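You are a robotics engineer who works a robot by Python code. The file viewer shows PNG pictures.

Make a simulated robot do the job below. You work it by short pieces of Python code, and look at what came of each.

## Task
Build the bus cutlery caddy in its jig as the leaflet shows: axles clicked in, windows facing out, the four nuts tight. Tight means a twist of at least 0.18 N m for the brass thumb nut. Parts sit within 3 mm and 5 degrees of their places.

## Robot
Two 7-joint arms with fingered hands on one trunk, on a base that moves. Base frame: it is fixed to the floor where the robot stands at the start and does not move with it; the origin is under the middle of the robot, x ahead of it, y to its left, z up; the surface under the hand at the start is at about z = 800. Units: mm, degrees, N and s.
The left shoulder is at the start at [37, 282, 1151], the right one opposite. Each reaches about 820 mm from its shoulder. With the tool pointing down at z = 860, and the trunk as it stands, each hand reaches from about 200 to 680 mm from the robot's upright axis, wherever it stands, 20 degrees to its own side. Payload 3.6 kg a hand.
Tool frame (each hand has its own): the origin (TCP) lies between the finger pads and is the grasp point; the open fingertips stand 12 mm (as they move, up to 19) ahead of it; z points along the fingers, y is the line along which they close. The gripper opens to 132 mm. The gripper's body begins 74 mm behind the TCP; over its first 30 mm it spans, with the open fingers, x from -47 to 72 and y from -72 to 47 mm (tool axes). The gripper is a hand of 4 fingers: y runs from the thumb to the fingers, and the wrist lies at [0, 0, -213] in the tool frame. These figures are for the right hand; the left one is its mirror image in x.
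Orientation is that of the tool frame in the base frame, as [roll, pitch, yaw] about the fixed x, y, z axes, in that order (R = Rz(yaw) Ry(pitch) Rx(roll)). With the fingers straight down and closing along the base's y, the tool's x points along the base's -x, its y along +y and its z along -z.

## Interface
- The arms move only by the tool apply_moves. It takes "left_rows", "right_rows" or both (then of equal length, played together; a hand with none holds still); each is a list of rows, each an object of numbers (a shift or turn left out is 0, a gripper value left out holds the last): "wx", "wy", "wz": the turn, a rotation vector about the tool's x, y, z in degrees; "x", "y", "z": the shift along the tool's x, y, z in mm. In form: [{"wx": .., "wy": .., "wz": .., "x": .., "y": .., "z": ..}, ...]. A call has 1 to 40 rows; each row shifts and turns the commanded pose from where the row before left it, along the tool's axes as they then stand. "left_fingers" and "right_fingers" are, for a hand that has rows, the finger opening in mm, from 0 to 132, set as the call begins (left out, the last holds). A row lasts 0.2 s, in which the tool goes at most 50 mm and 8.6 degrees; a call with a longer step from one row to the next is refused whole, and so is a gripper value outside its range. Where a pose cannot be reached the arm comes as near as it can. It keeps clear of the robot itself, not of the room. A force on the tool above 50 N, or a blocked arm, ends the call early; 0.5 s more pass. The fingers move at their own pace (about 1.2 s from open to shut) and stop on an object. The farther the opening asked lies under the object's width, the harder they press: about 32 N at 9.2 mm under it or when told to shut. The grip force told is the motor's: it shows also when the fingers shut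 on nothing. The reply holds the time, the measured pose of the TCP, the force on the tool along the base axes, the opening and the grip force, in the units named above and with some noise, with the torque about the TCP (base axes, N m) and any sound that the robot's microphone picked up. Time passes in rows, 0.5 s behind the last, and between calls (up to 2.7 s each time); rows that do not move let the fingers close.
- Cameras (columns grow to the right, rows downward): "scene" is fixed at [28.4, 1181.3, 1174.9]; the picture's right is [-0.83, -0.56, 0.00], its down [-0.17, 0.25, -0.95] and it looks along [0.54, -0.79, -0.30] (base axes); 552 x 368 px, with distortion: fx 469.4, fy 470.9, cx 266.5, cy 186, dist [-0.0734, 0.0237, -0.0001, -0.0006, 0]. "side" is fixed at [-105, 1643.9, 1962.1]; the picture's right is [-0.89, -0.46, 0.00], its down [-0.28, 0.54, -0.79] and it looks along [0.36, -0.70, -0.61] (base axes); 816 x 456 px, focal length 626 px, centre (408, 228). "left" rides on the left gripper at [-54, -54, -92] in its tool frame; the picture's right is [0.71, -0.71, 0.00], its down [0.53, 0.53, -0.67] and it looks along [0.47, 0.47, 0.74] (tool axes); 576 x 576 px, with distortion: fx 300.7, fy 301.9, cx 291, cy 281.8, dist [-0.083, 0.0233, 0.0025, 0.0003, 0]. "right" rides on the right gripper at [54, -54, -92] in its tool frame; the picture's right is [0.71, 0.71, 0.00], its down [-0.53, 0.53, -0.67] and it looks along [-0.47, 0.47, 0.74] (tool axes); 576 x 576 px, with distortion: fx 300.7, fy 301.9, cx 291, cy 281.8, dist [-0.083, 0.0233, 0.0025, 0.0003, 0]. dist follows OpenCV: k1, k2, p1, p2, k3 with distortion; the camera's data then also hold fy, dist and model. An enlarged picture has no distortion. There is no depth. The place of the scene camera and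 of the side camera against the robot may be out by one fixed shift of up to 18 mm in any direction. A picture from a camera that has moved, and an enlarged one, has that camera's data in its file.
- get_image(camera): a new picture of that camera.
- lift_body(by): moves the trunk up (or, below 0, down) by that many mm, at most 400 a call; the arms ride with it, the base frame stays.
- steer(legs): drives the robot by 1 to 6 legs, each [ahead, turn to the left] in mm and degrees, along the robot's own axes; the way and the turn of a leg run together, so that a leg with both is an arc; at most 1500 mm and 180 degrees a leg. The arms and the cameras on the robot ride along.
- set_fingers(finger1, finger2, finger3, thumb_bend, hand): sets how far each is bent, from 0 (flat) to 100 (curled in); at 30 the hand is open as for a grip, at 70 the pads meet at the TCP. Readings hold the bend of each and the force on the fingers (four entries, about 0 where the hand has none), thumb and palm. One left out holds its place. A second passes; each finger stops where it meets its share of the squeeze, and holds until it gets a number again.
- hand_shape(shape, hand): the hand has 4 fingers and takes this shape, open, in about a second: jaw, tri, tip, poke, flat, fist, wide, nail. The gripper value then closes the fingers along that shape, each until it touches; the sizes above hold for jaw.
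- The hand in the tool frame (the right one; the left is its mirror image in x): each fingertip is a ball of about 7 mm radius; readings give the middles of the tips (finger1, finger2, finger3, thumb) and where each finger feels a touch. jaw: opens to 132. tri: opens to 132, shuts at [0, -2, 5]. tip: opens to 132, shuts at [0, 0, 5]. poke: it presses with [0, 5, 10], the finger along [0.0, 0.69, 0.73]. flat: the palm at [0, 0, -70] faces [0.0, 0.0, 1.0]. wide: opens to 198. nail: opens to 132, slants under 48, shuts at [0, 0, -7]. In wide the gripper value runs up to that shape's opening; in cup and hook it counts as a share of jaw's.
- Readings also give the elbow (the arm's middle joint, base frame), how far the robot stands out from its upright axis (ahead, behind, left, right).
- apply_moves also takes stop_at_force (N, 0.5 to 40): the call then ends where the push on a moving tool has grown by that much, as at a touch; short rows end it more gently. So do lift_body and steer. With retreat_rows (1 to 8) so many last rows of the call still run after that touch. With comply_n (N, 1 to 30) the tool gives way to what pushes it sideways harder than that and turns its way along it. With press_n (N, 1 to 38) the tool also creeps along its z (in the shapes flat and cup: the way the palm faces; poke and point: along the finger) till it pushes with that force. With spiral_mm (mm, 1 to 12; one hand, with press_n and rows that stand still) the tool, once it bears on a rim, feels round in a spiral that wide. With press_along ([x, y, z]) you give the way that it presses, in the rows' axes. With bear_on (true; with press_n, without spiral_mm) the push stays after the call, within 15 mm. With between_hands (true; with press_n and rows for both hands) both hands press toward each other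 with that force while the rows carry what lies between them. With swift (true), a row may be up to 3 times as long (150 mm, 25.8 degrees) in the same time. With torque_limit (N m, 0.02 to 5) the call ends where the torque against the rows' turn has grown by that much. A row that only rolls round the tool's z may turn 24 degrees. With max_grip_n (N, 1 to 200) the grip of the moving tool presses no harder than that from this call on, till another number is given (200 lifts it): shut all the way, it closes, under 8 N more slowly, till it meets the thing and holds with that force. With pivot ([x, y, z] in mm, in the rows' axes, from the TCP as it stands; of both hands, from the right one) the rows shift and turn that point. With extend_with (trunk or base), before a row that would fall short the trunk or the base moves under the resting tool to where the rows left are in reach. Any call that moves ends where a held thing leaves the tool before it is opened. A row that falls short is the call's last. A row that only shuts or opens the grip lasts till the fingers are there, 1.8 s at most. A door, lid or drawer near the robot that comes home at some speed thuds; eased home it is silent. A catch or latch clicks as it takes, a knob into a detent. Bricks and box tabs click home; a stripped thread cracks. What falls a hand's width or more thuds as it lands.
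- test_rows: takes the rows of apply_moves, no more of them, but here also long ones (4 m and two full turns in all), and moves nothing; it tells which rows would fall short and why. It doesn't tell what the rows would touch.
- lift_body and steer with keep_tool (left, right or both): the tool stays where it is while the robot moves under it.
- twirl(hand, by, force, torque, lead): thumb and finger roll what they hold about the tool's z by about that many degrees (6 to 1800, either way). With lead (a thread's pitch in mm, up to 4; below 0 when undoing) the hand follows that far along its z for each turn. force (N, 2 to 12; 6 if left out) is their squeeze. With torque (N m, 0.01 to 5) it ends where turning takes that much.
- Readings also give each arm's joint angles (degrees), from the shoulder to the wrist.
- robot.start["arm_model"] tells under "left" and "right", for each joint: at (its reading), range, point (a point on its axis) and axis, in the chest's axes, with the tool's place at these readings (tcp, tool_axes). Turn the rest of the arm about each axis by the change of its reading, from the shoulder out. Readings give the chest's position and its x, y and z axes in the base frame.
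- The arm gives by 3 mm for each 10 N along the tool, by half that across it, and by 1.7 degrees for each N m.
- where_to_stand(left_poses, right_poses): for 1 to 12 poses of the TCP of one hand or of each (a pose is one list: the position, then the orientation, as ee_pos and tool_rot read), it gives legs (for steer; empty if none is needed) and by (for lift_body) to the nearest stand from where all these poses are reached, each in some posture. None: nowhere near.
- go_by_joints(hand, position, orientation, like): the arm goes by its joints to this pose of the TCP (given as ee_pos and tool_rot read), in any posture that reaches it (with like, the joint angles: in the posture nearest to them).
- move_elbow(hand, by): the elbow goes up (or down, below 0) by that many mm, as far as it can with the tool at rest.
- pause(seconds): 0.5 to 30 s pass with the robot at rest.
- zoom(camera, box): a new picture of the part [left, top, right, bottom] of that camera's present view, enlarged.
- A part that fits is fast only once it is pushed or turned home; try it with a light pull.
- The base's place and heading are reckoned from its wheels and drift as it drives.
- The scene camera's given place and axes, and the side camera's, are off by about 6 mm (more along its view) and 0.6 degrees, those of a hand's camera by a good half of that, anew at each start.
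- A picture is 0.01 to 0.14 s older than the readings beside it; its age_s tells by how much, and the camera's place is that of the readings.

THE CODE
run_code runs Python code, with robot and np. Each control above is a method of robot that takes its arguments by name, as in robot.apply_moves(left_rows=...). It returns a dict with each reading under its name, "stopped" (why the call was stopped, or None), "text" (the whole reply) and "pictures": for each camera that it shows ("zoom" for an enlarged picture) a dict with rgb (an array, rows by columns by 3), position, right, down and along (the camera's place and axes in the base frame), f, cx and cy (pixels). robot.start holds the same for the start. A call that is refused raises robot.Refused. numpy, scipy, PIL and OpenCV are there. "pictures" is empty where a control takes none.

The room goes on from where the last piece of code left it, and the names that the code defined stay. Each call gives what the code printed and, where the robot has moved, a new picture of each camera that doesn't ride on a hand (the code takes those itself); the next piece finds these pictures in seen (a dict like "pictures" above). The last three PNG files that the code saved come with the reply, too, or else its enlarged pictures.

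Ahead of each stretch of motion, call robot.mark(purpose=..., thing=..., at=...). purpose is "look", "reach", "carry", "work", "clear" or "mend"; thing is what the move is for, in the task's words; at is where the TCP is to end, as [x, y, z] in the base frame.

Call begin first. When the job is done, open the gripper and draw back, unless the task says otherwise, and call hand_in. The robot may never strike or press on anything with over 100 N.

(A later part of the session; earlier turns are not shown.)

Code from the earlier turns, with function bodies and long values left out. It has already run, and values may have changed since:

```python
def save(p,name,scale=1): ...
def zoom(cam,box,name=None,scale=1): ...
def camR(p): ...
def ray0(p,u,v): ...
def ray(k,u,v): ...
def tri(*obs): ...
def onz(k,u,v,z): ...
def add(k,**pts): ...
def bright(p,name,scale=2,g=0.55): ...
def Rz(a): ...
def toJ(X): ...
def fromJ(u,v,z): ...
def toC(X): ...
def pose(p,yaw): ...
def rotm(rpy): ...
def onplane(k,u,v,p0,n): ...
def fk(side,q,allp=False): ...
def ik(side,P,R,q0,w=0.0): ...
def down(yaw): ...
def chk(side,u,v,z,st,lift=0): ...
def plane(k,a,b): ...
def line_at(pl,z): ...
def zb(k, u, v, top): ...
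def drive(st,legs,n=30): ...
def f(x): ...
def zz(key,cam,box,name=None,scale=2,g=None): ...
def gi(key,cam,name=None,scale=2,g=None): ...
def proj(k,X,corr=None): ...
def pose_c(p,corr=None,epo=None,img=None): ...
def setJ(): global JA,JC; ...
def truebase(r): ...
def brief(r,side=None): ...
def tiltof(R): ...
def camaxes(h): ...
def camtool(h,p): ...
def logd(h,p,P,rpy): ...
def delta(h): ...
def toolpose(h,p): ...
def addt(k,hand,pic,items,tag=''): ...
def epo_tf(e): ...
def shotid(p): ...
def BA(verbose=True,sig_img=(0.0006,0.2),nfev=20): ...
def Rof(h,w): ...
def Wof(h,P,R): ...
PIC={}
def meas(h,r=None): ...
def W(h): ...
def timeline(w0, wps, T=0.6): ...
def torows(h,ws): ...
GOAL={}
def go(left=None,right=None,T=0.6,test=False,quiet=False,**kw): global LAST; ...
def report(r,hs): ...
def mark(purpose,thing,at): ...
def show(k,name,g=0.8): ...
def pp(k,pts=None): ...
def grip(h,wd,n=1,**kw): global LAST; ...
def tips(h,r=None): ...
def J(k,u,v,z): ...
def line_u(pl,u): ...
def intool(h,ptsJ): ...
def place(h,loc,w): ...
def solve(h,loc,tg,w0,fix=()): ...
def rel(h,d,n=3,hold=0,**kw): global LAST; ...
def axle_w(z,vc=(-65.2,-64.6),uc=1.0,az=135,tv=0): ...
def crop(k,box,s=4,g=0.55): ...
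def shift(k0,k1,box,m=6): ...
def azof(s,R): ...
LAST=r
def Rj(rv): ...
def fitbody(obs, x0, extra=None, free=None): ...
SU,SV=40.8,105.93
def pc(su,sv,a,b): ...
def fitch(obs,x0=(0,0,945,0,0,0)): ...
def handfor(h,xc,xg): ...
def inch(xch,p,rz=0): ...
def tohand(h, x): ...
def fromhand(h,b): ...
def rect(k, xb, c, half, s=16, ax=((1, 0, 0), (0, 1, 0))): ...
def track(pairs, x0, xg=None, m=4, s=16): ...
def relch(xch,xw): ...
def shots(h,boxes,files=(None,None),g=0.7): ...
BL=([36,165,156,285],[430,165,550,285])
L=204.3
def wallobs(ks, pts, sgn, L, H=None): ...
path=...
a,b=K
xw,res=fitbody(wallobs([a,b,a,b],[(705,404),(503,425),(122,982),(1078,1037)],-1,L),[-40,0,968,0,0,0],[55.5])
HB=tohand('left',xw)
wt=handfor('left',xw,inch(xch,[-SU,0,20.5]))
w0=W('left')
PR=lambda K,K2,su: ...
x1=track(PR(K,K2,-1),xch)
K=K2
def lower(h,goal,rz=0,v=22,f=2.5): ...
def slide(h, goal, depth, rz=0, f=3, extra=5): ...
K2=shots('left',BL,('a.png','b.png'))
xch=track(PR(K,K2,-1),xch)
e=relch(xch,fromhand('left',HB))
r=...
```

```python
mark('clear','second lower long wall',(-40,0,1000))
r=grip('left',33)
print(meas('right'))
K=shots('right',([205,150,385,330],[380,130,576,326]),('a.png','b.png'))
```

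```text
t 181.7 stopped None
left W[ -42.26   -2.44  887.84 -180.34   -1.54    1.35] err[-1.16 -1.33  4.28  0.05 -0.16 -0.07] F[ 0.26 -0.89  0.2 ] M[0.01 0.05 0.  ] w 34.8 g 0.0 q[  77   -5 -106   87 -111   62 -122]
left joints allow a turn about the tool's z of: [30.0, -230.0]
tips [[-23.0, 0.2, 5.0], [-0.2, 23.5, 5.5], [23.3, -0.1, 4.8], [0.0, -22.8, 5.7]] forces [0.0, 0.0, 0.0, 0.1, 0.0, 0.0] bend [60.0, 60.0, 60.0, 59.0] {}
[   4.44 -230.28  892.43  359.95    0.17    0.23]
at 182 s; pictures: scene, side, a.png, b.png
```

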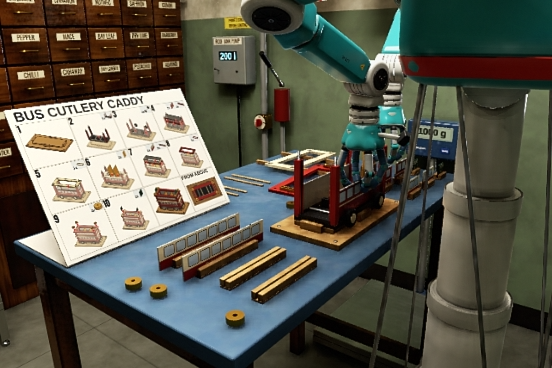

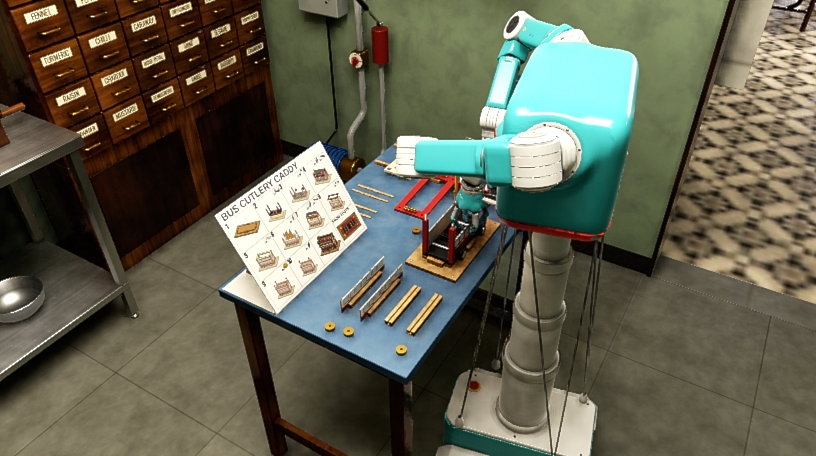

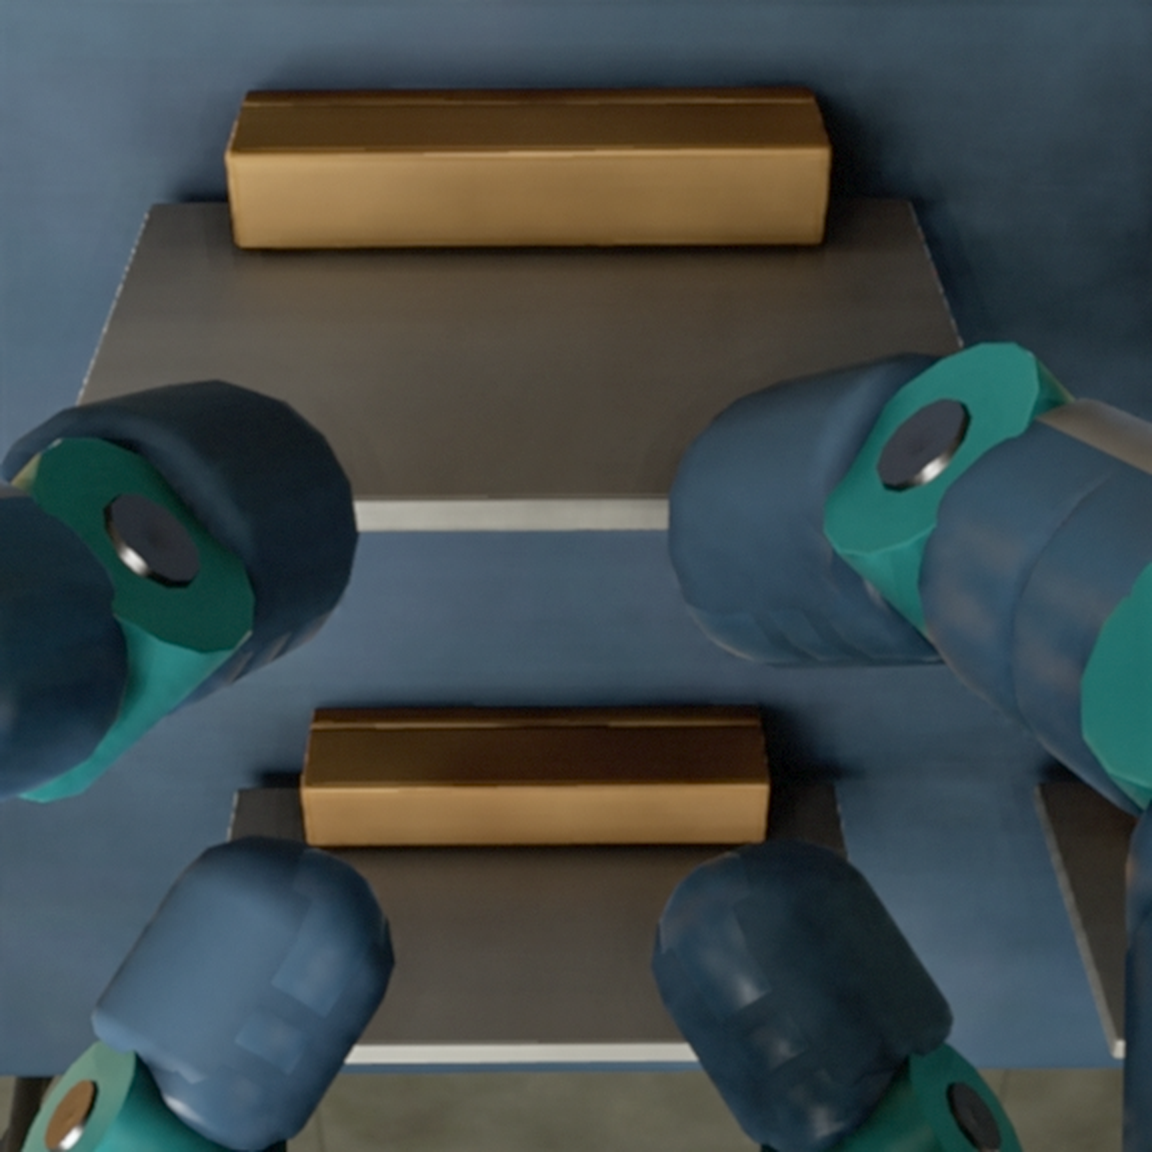

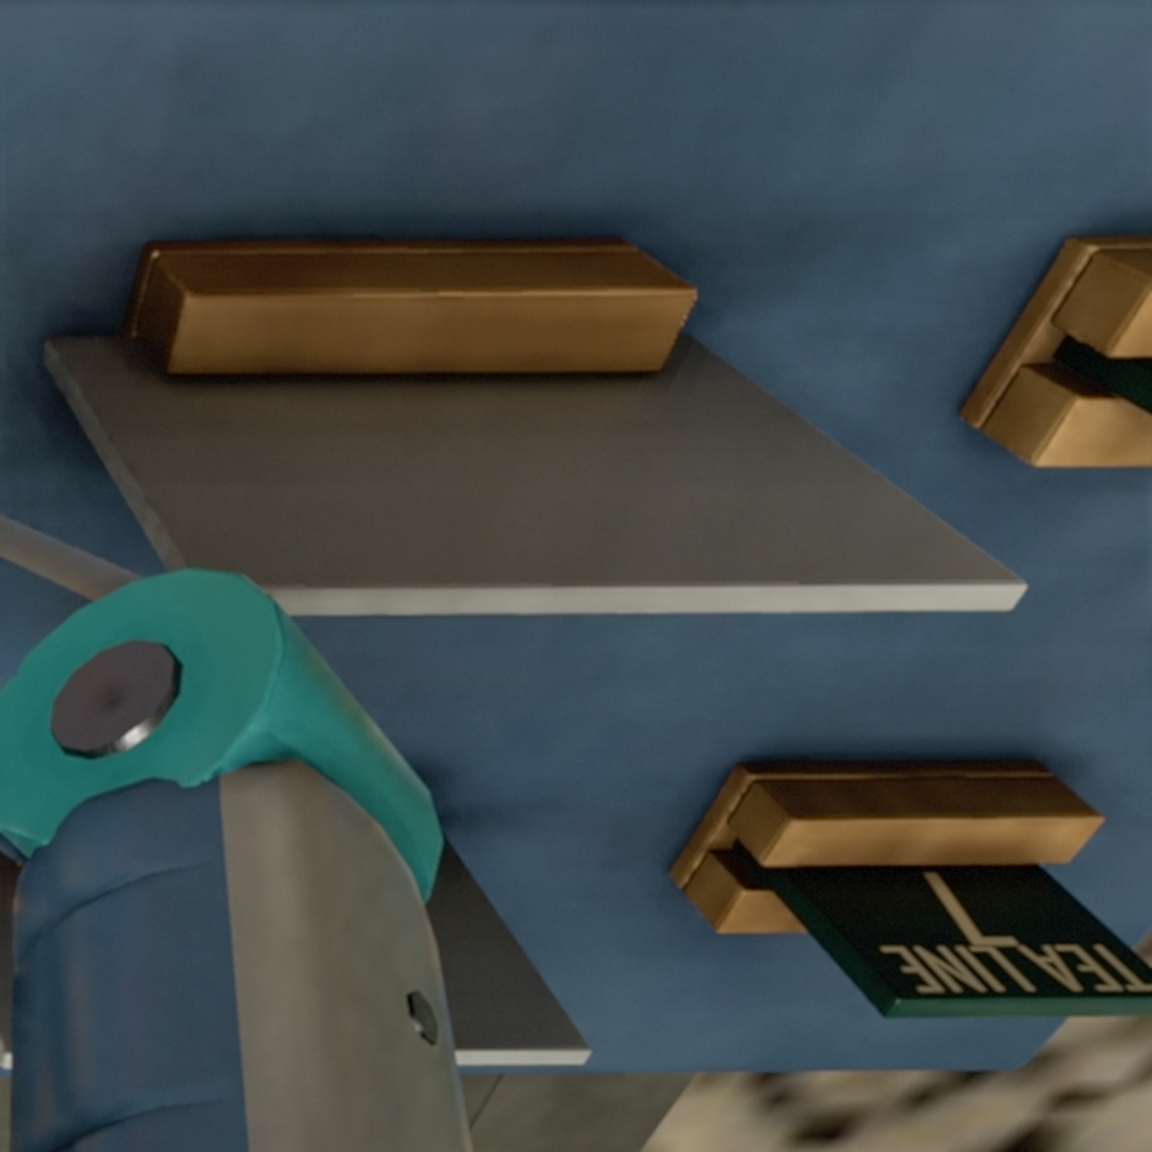

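```python
a,b=K
b1,b2=J(a,150,204,803.3),J(a,911,198,803.3); print(b1,b2,np.linalg.norm(b1-b2),J(a,511,498,858.8),J(a,511,531,858.8))
print('E2',J(b,47,338,803.3),J(b,1029,585,858.8),J(b,1013,610,858.8),J(b,300,591,858.8))
c=(b1+b2)/2; t=(J(a,511,498,858.8)+J(a,511,531,858.8))/2
w=W('left')
pl=[((w[0],w[1],915,w[3],w[4],w[5]),70),((w[0]+5,w[1]+5,1000,-180),160),((10,150,1000,-180),200),((56,290,945,-180),180),((60,299,882,-180),90)]
pr=[((t[0],c[1],856.8,360+np.degrees(np.arctan2(-(b1-b2)[0],(b1-b2)[1])),0,0),40)]
print(pr); go(left=pl,right=pr,test=True)
mark('reach','lower end wall',(t[0],c[1],856.8))
r=go(left=pl,right=pr)
r=grip('right',0,max_grip_n=25)
show(PIC['right'],'a.png',0.7); zz('h53','scene',[280,130,392,255],'b.png',2,0.7)
```

```text
[   6.76 -193.93  803.3 ] [   6.9  -268.63  803.3 ] 74.69801558615103 [   7.25 -229.95  858.8 ] [   4.32 -229.9   858.8 ]
E2 [   6.72 -293.67  803.3 ] [   7.07 -367.87  858.8 ] [   4.46 -368.05  858.8 ] [   6.92 -302.52  858.8 ]
[((np.float64(5.784435807716804), np.float64(-231.27995645723803), 856.8, np.float64(360.1056909161917), 0, 0), 40)]
20 rows
every row is in reach
left fingertips at the last pose, as now bent (base frame): [[516.0, 604.0, 878.0], [549.0, 602.0, 878.0], [551.0, 635.0, 878.0], [519.0, 637.0, 878.0]]
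right fingertips at the last pose, as now bent (base frame): [[460.0, 76.0, 852.0], [427.0, 78.0, 852.0], [429.0, 111.0, 852.0], [462.0, 109.0, 852.0]]
t 186.1 stopped None
left W[  60.35  299.52  883.3  -179.91   -0.     -0.12] err[ 0.35  0.52  1.3   0.09 -0.   -0.12] F[-0.21  0.19 -0.3 ] M[0.01 0.02 0.02] w 35.1 g 0.1 q[  72   40 -107   96 -106   52 -160]
right W[   5.39 -229.15  856.65  359.88    0.05    0.17] err[-0.39  2.13 -0.15 -0.23  0.05  0.17] F[-0.29 -0.22 -0.4 ] M[-0.02 -0.   -0.03] w 33.1 g 0.0 q[  52   66 -108  123   40  -52 -125]
left joints allow a turn about the tool's z of: [10.0, -360.0]
right joints allow a turn about the tool's z of: [360.0, -80.0]
t 187.6 stopped None
right W[   5.66 -229.49  856.81  359.86    0.03    0.22] err[-0.12  1.79  0.01 -0.24  0.03  0.22] F[-0.5  -0.03  0.3 ] M[-0.    0.01  0.01] w 3.9 g 25.4 q[  52   66 -108  123   40  -52 -125]
right joints allow a turn about the tool's z of: [360.0, -80.0]
tips [[10.2, -0.6, 5.9], [0.5, 9.1, 6.1], [-9.2, 0.0, 5.8], [0.3, -9.4, 5.2]] forces [5.5, 4.8, 5.7, 0.0, 5.1, 0.0] bend [69.0, 69.0, 69.0, 68.0] {'right_touch': [[5.5, 2.8, 5.9], [2.3, 5.1, 4.4], [-5.4, -3.3, 6.8], [-3.5, -5.3, 5.2]]}
at 188 s; pictures: scene, side, a.png, b.png
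```

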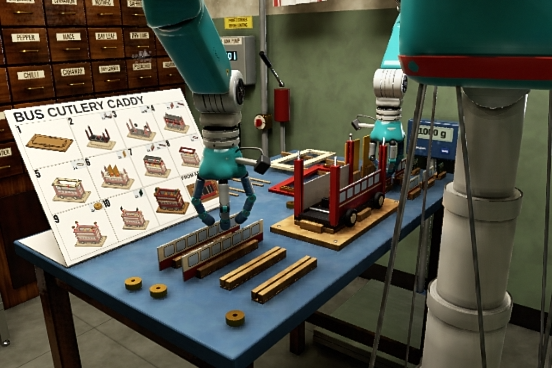

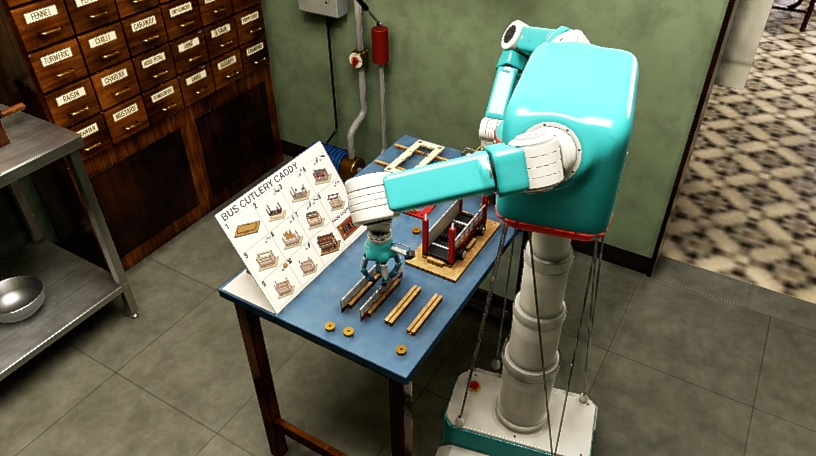

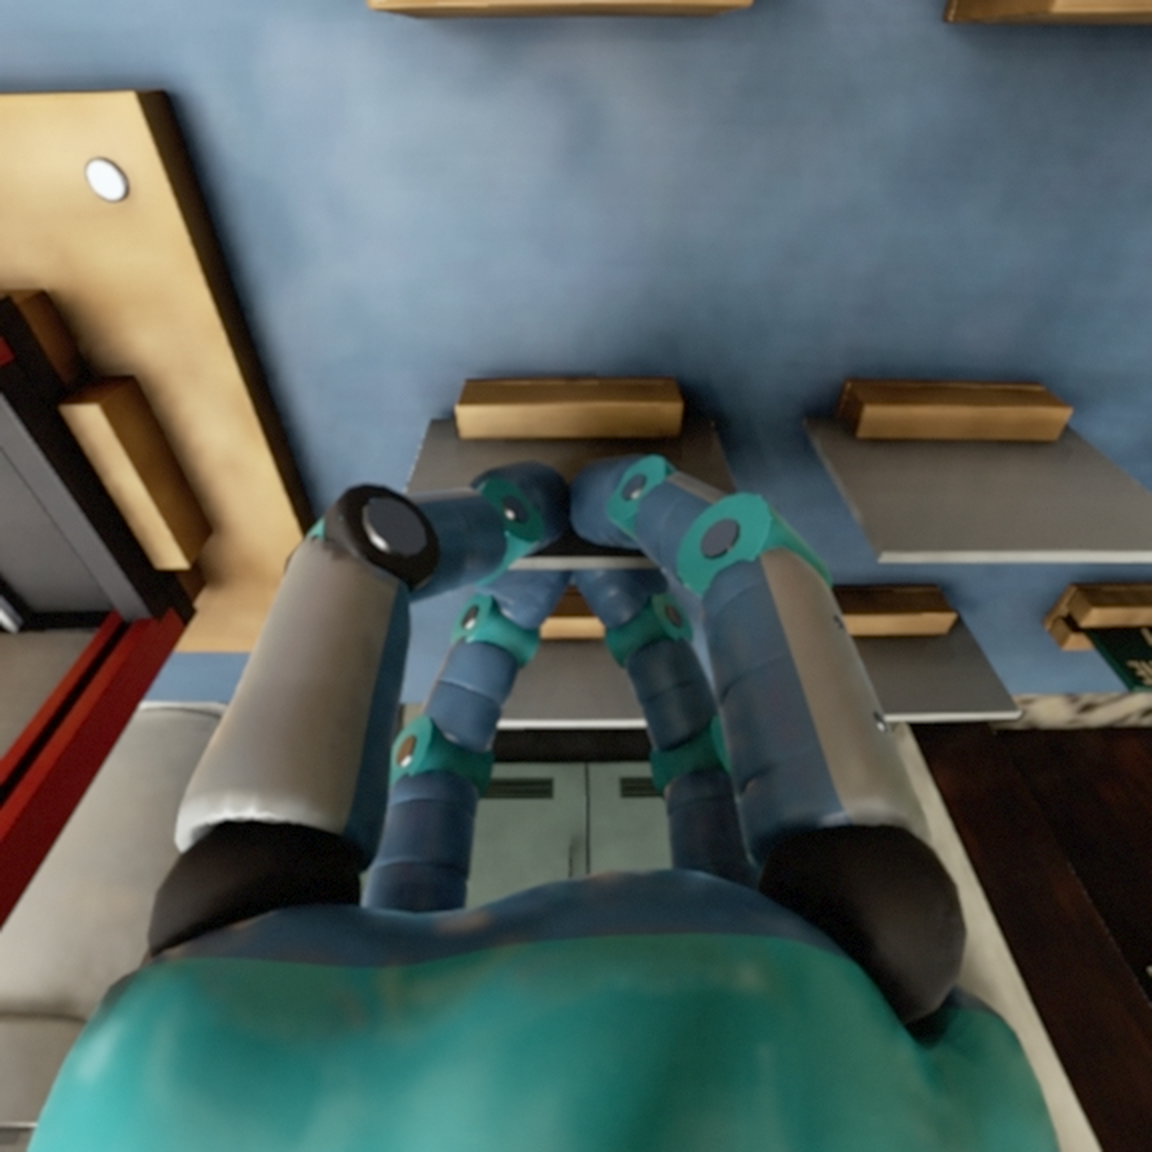

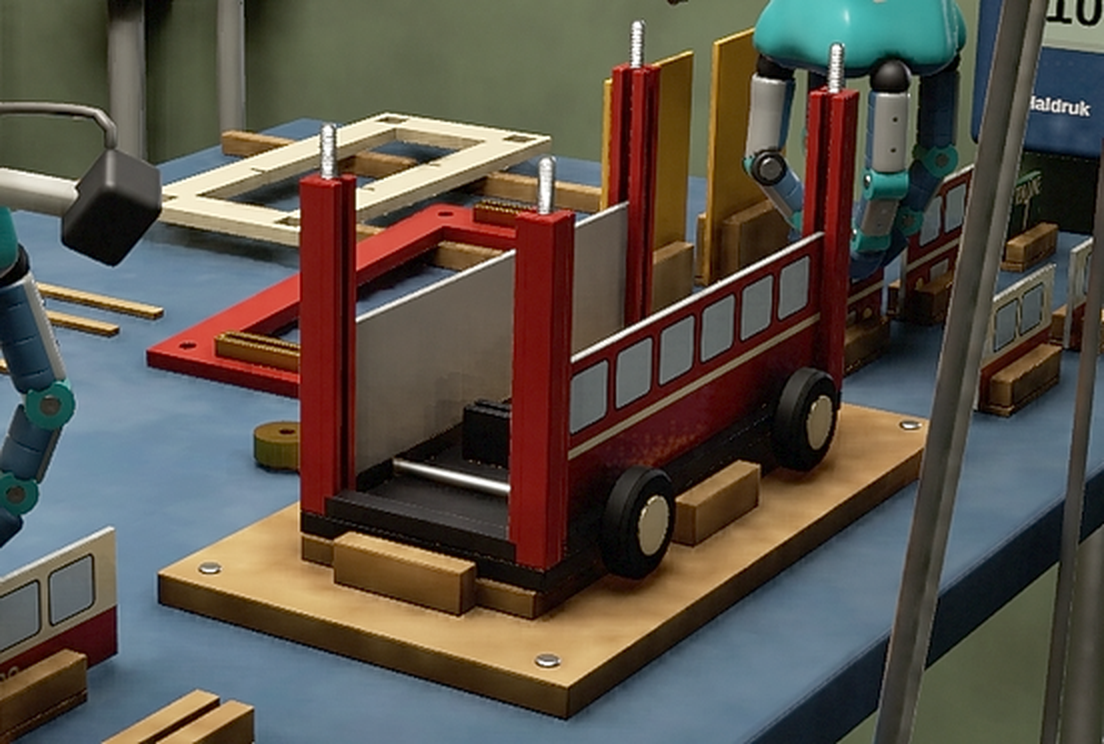

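```python
w=W('right')
path=[((w[0],w[1],885,w[3],w[4],w[5]),60),((4,-222,1034,335),150),((0.7,75,1034,274),190),((0.7,104.3,1022,270.1),60)]
go(right=path,test=True)
mark('carry','lower end wall',(0.7,104.3,893))
r=go(right=path); tips('right')
show(PIC['right'],'a.png',0.7)
BE=([180,170,396,386],)
K=shots('right',([185,160,305,280],[270,160,390,280]),('b.png','c.png'))
```

```text
21 rows
right hand would fall short: row 8, 9, 10, 11, 12, 13, 14, 15, 16, 17, 18, 19 (row 8: joint 3, 4 at its end (1 is at the shoulder); short by 5.0 mm and 1.0 degrees; another posture of the arm reaches the last pose; with extend_with the robot looks for a place from which the rows are in reach)
right fingertips at the last pose, as now bent (base frame): [[452.0, 421.0, 1017.0], [453.0, 434.0, 1017.0], [465.0, 432.0, 1017.0], [465.0, 420.0, 1018.0]]
t 190.5 stopped None
right W[   5.76 -222.24 1000.32  340.49    0.1    -0.25] err[   5.06 -326.54  -21.68   70.39    0.1    -0.25] F[ 0.69  0.15 -0.3 ] M[0.03 0.02 0.  ] w 2.7 g 25.0 q[ 102   67 -146  143   48  -40  -89]
right hand out of reach, approached as far as the arm can: row 8 (row 8: joint 3, 4 at its end (1 is at the shoulder); short by 5.0 mm and 1.0 degrees)
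right joints allow a turn about the tool's z of: [260.0, -80.0]
tips [[7.7, 0.6, 5.1], [-0.4, 8.3, 4.5], [-7.2, 0.0, 4.3], [0.4, -7.3, 3.7]] forces [27.0, 25.9, 28.8, 0.0, 29.3, 0.0] bend [70.0, 70.0, 70.0, 69.0] {'right_touch': [[5.0, 2.2, 6.4], [1.4, 4.6, 5.9], [-4.7, -1.8, 5.7], [-2.0, -3.6, 3.7]]}
at 191 s; pictures: scene, side, a.png, b.png, c.png
```

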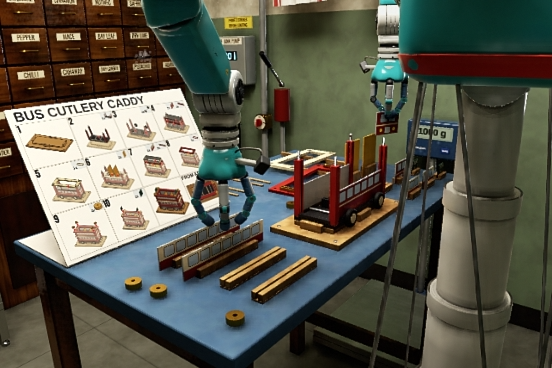

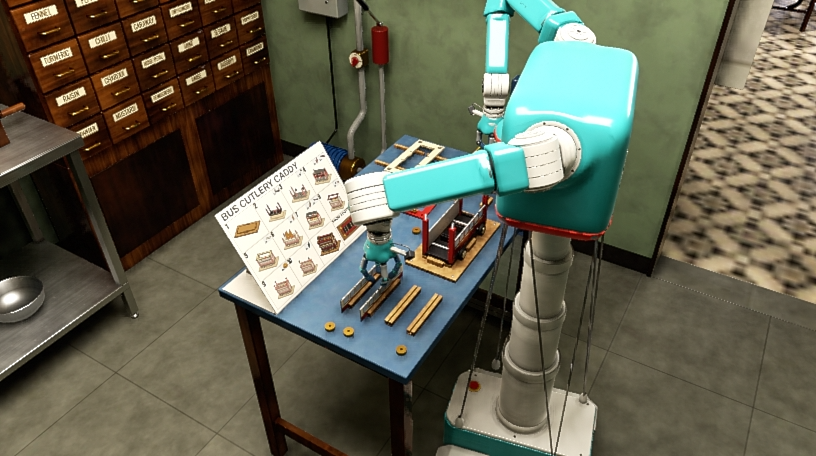

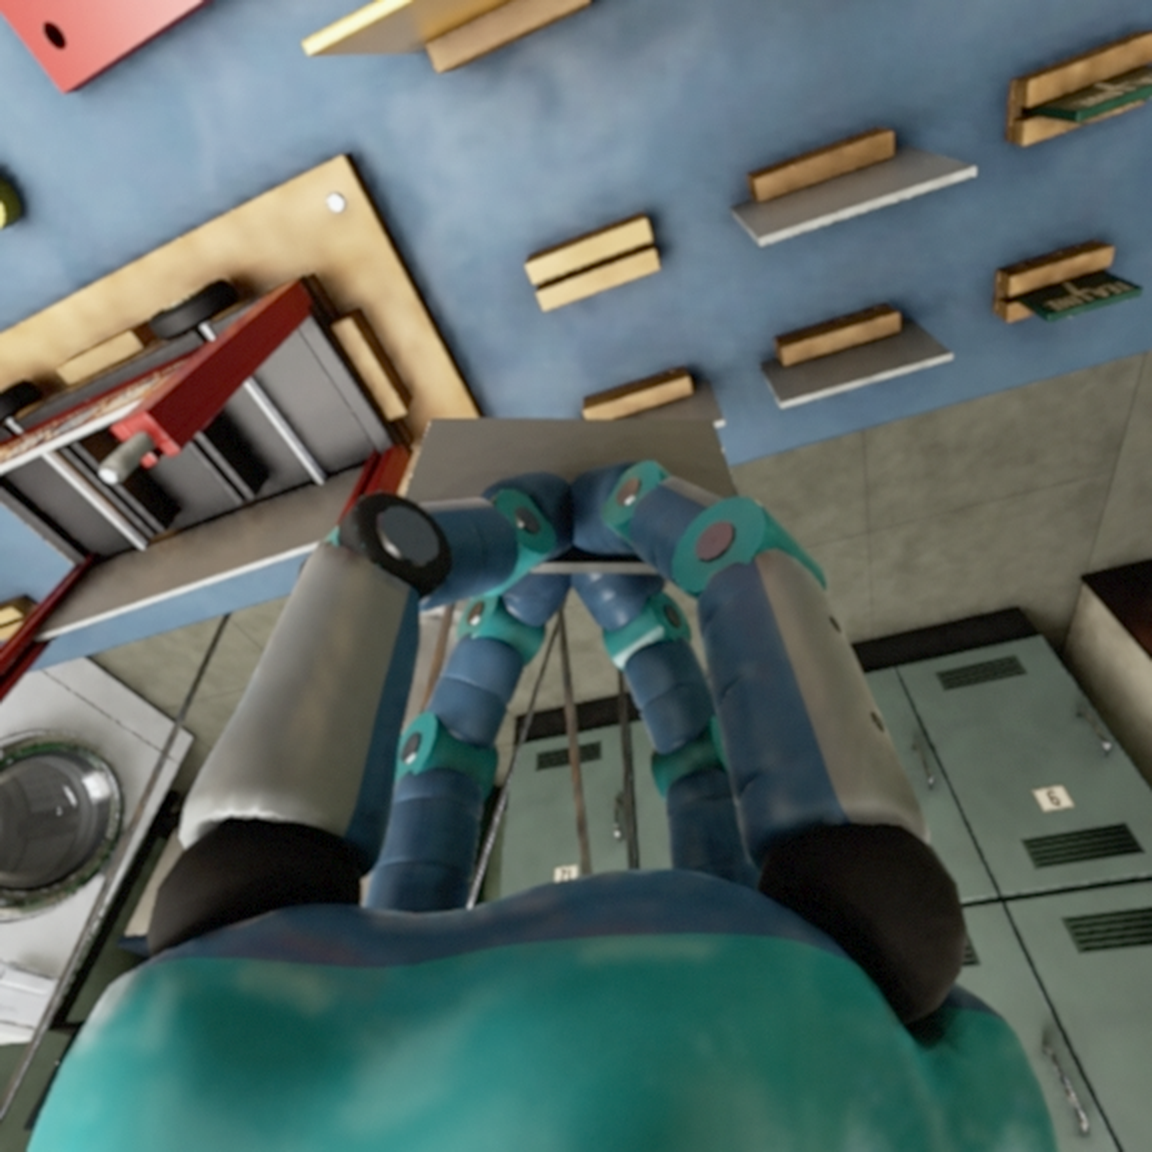

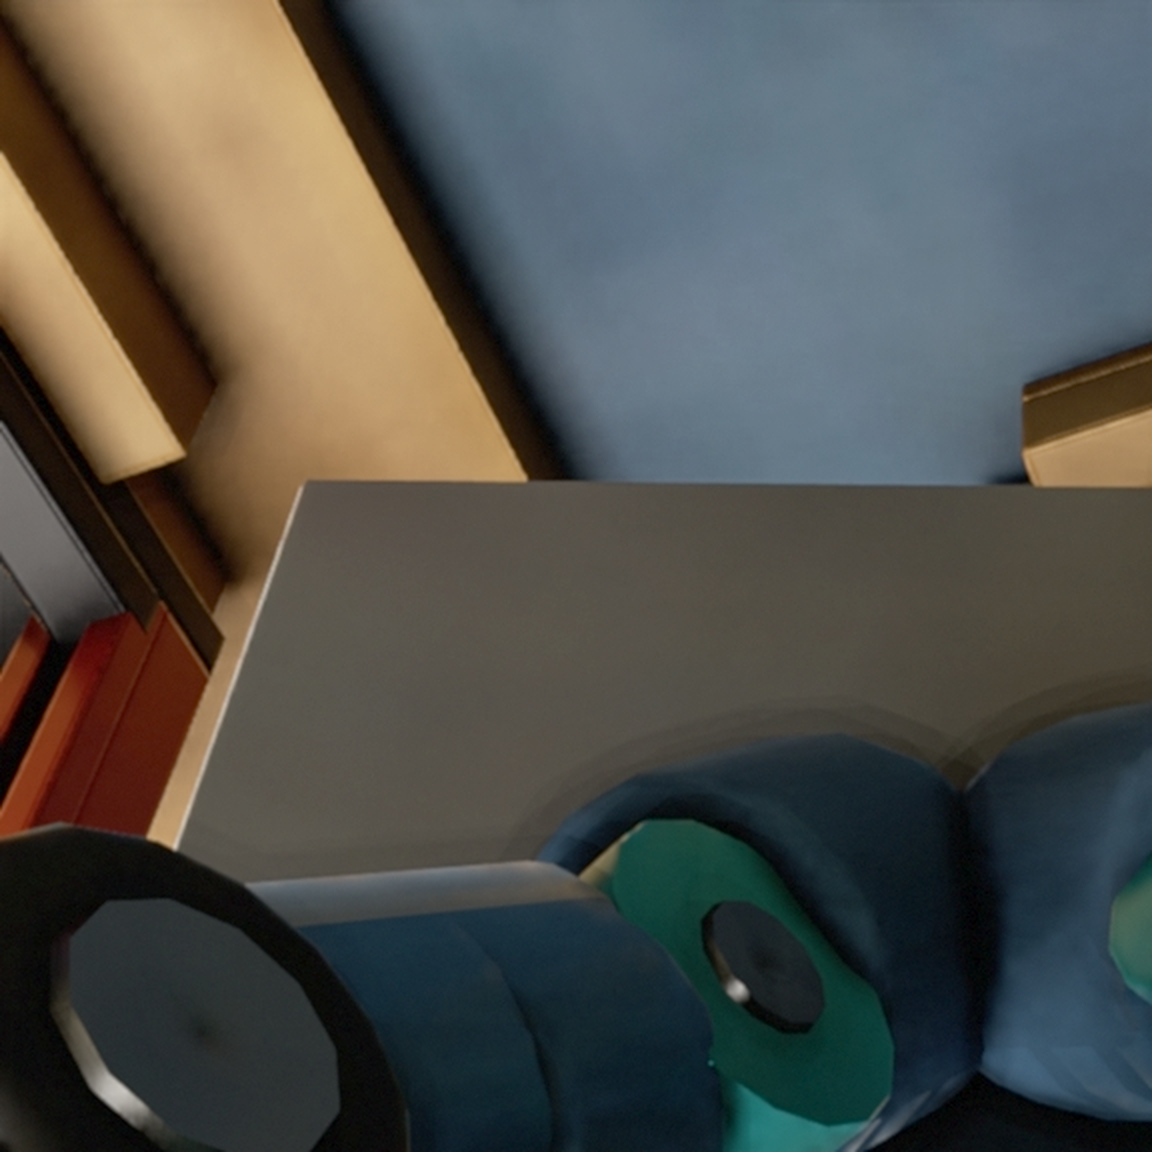

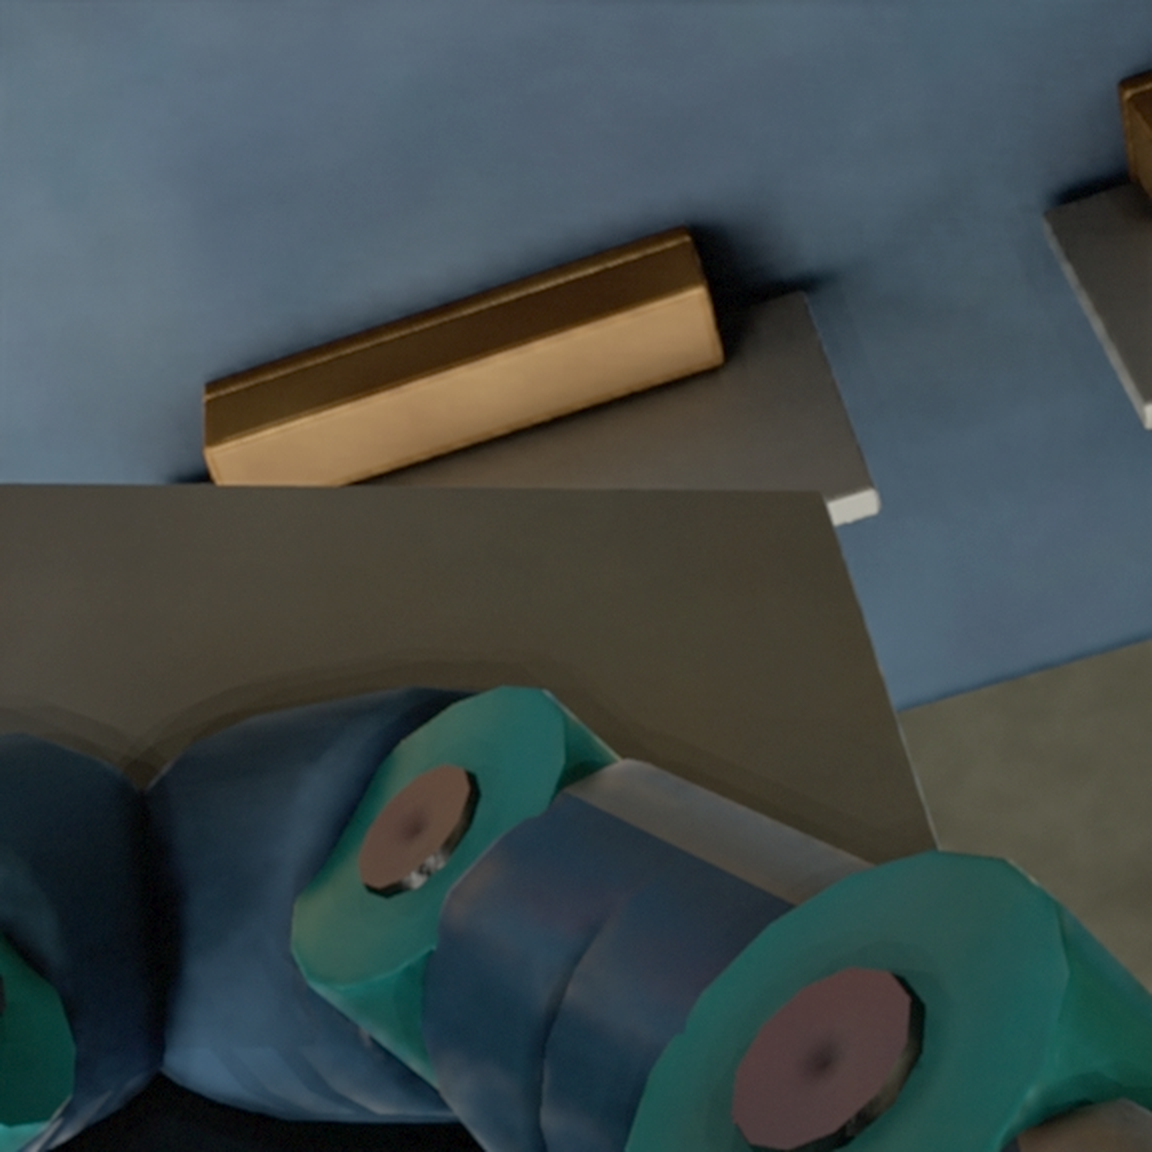

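```python
_go=go
def go(left=None,right=None,T=0.6,test=False,**kw):
    global LAST
    tl={h:timeline(W(h),w,T) for h,w in(('left',left),('right',right)) if w}
    n=max(1,int(np.ceil(max(t[1] for t in tl.values())/0.2-1e-6))); args={}; path={}
    for h,(at,D) in tl.items():
        path[h]=[at(D*i/n) for i in range(n+1)]; args[h+'_rows']=torows(h,path[h])
    t=robot.test_rows(**args)['text']
    if test:
        print(n,'rows');print(t.split('\n')[0])
        if test>1:
            for h in path: print(np.array(path[h]).round(1))
        return 'every row is in reach' in t
    if 'every row is in reach' not in t: raise RuntimeError(t)
    r=robot.apply_moves(**args,**kw); LAST=r
    for h in tl: GOAL[h]=path[h][-1]
    report(r,list(tl)); return r
GOAL['right'][3]=340
for um in (30,45,60):
    path=[((um,-195,1015,320),120),((um,-160,1034,300),120),((um*0.6,-60,1034,280),170),((0.7,75,1034,272),190),((0.7,104.3,1022,270.1),60)]
    go(right=path,test=True)
```

```text
18 rows
every row is in reach
18 rows
every row is in reach
18 rows
every row is in reach
at 191 s; pictures: scene, side
```

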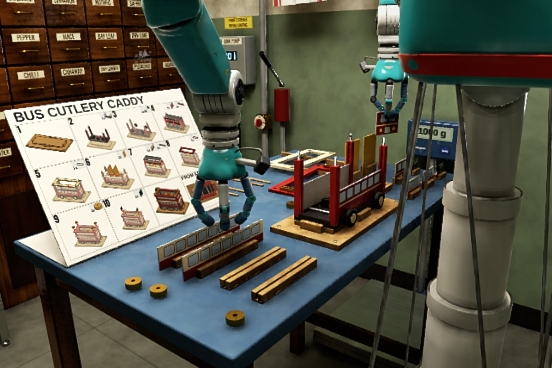

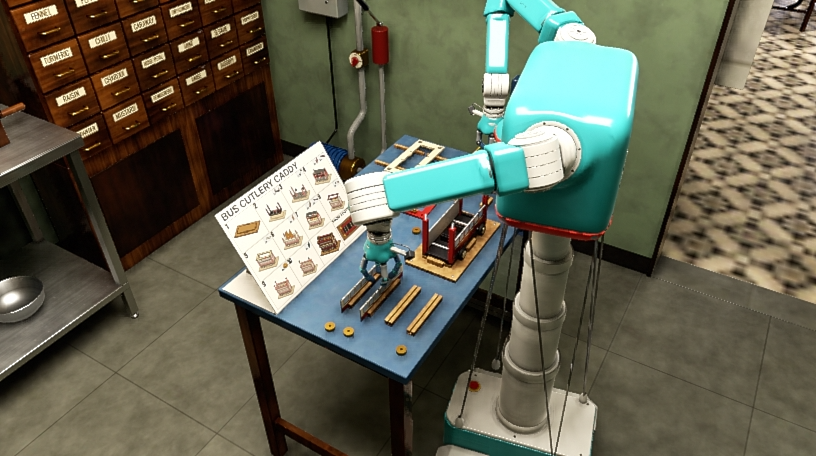

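```python
um=35
path=[((um,-195,1015,320),120),((um,-160,1034,300),120),((um*0.6,-60,1034,280),170),((0.7,75,1034,272),190),((0.7,104.3,1022,270.1),60)]
r=go(right=path)
show(PIC['right'],'a.png',0.7)
BE=([170,150,290,270],[280,150,400,270])
K=shots('right',BE,('b.png','c.png'))
```

```text
t 194.6 stopped None
right W[   0.33  104.47 1022.1   269.91   -0.21    0.43] err[-0.37  0.17  0.1  -0.19 -0.21  0.43] F[0.06 0.61 0.  ] M[ 0.   -0.01 -0.01] w 2.8 g 24.8 q[  95   17 -100  107   86  -63  -14]
right joints allow a turn about the tool's z of: [190.0, -150.0]
at 195 s; pictures: scene, side, a.png, b.png, c.png
```

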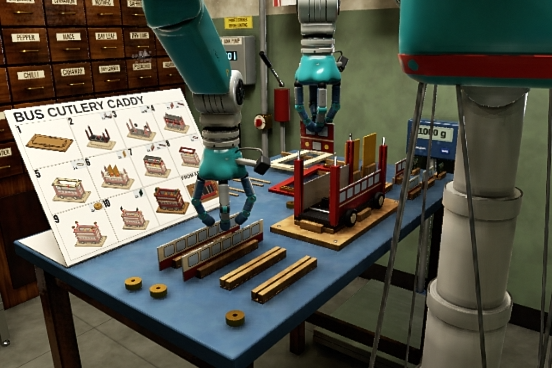

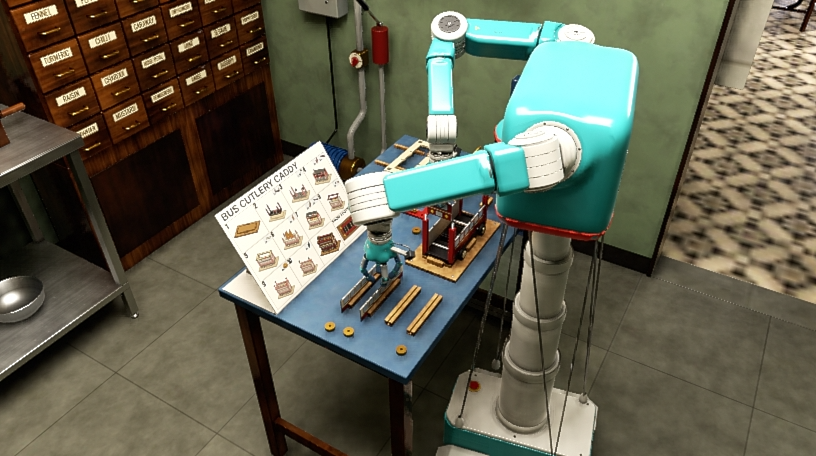

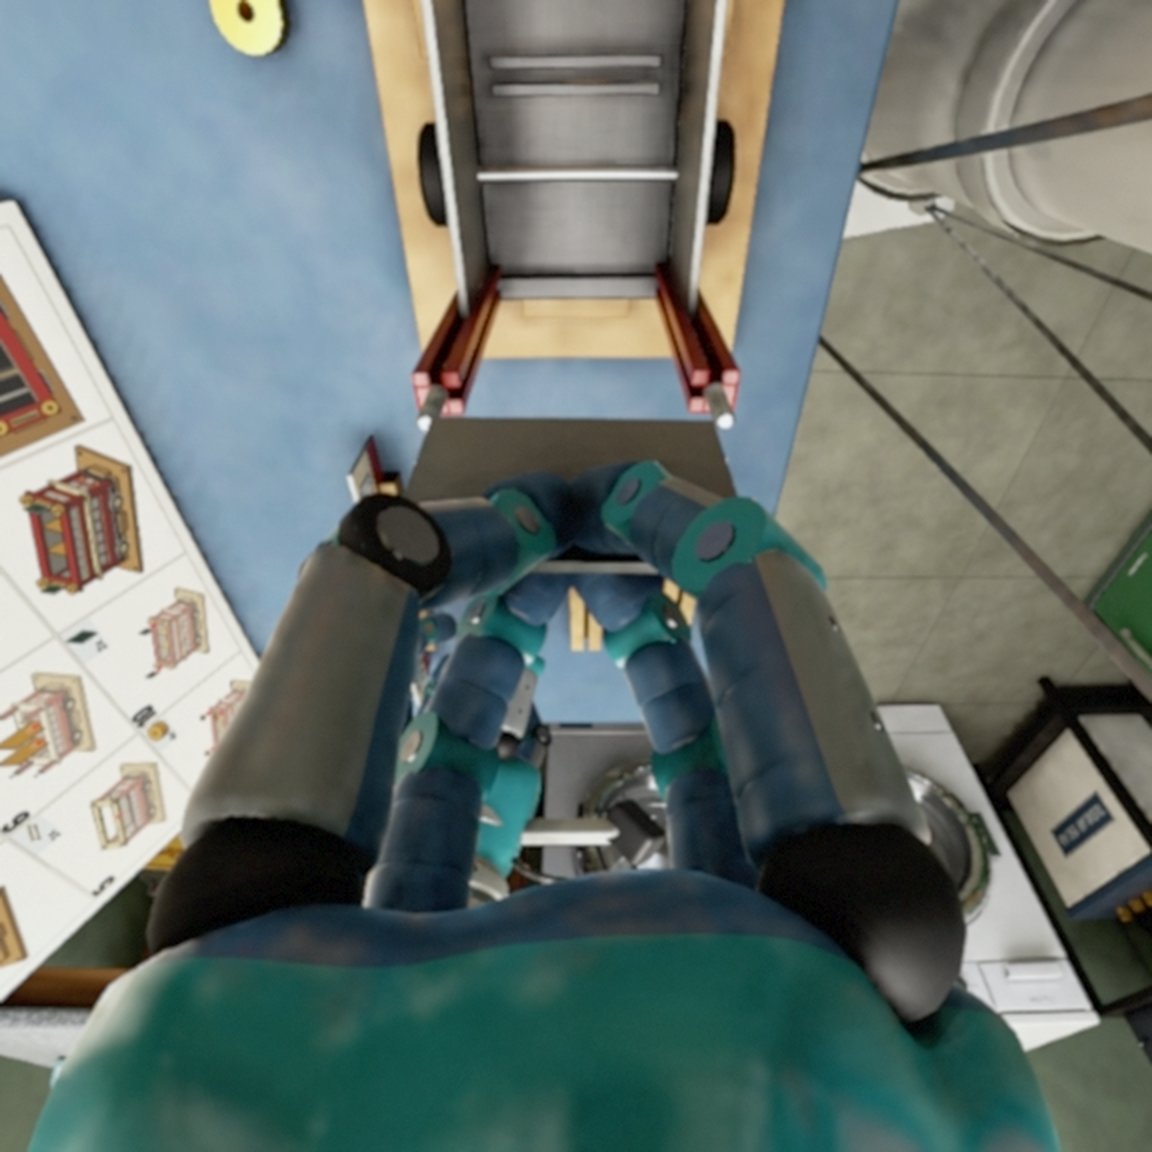

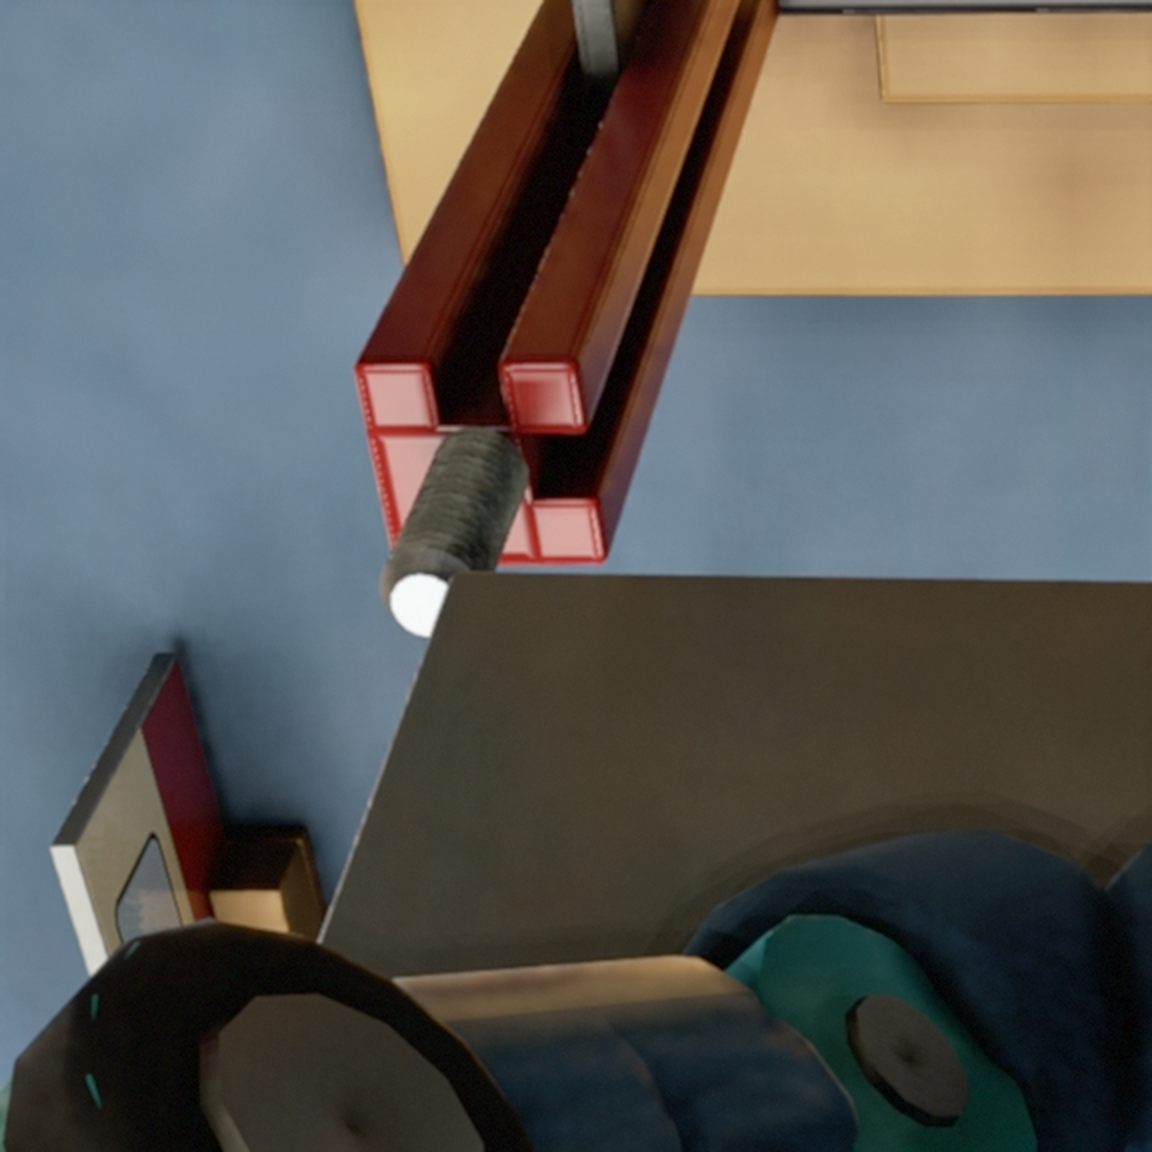

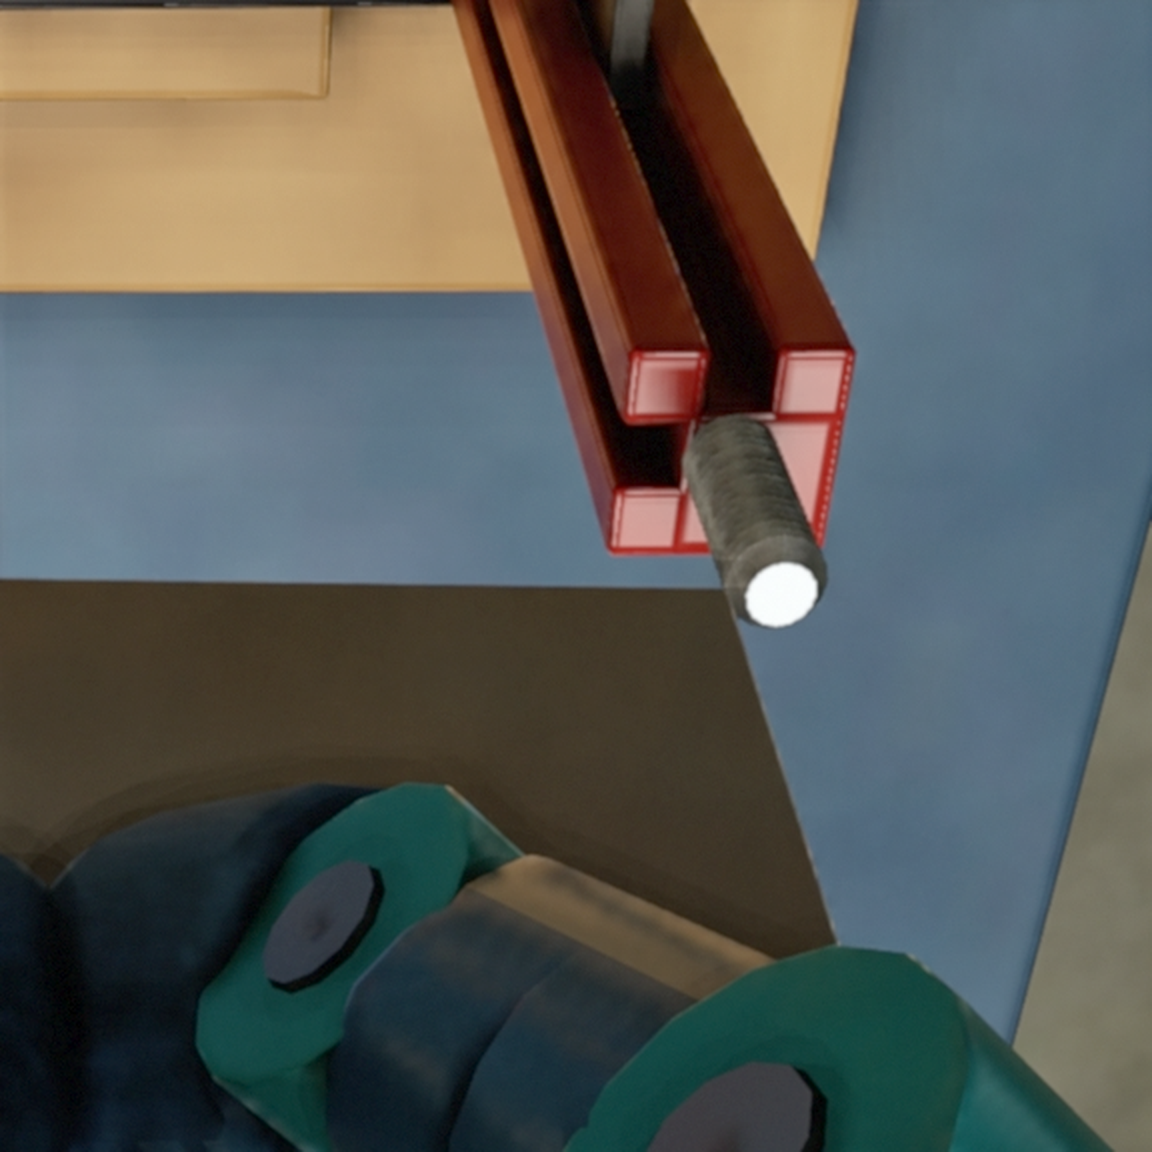

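```python
zz('h54','scene',[280,112,372,173],'a.png',2,0.7)
zz('r_top','right',[240,240,336,336],'b.png',2,0.7)
```

```text
at 195 s; pictures: a.png, b.png
```

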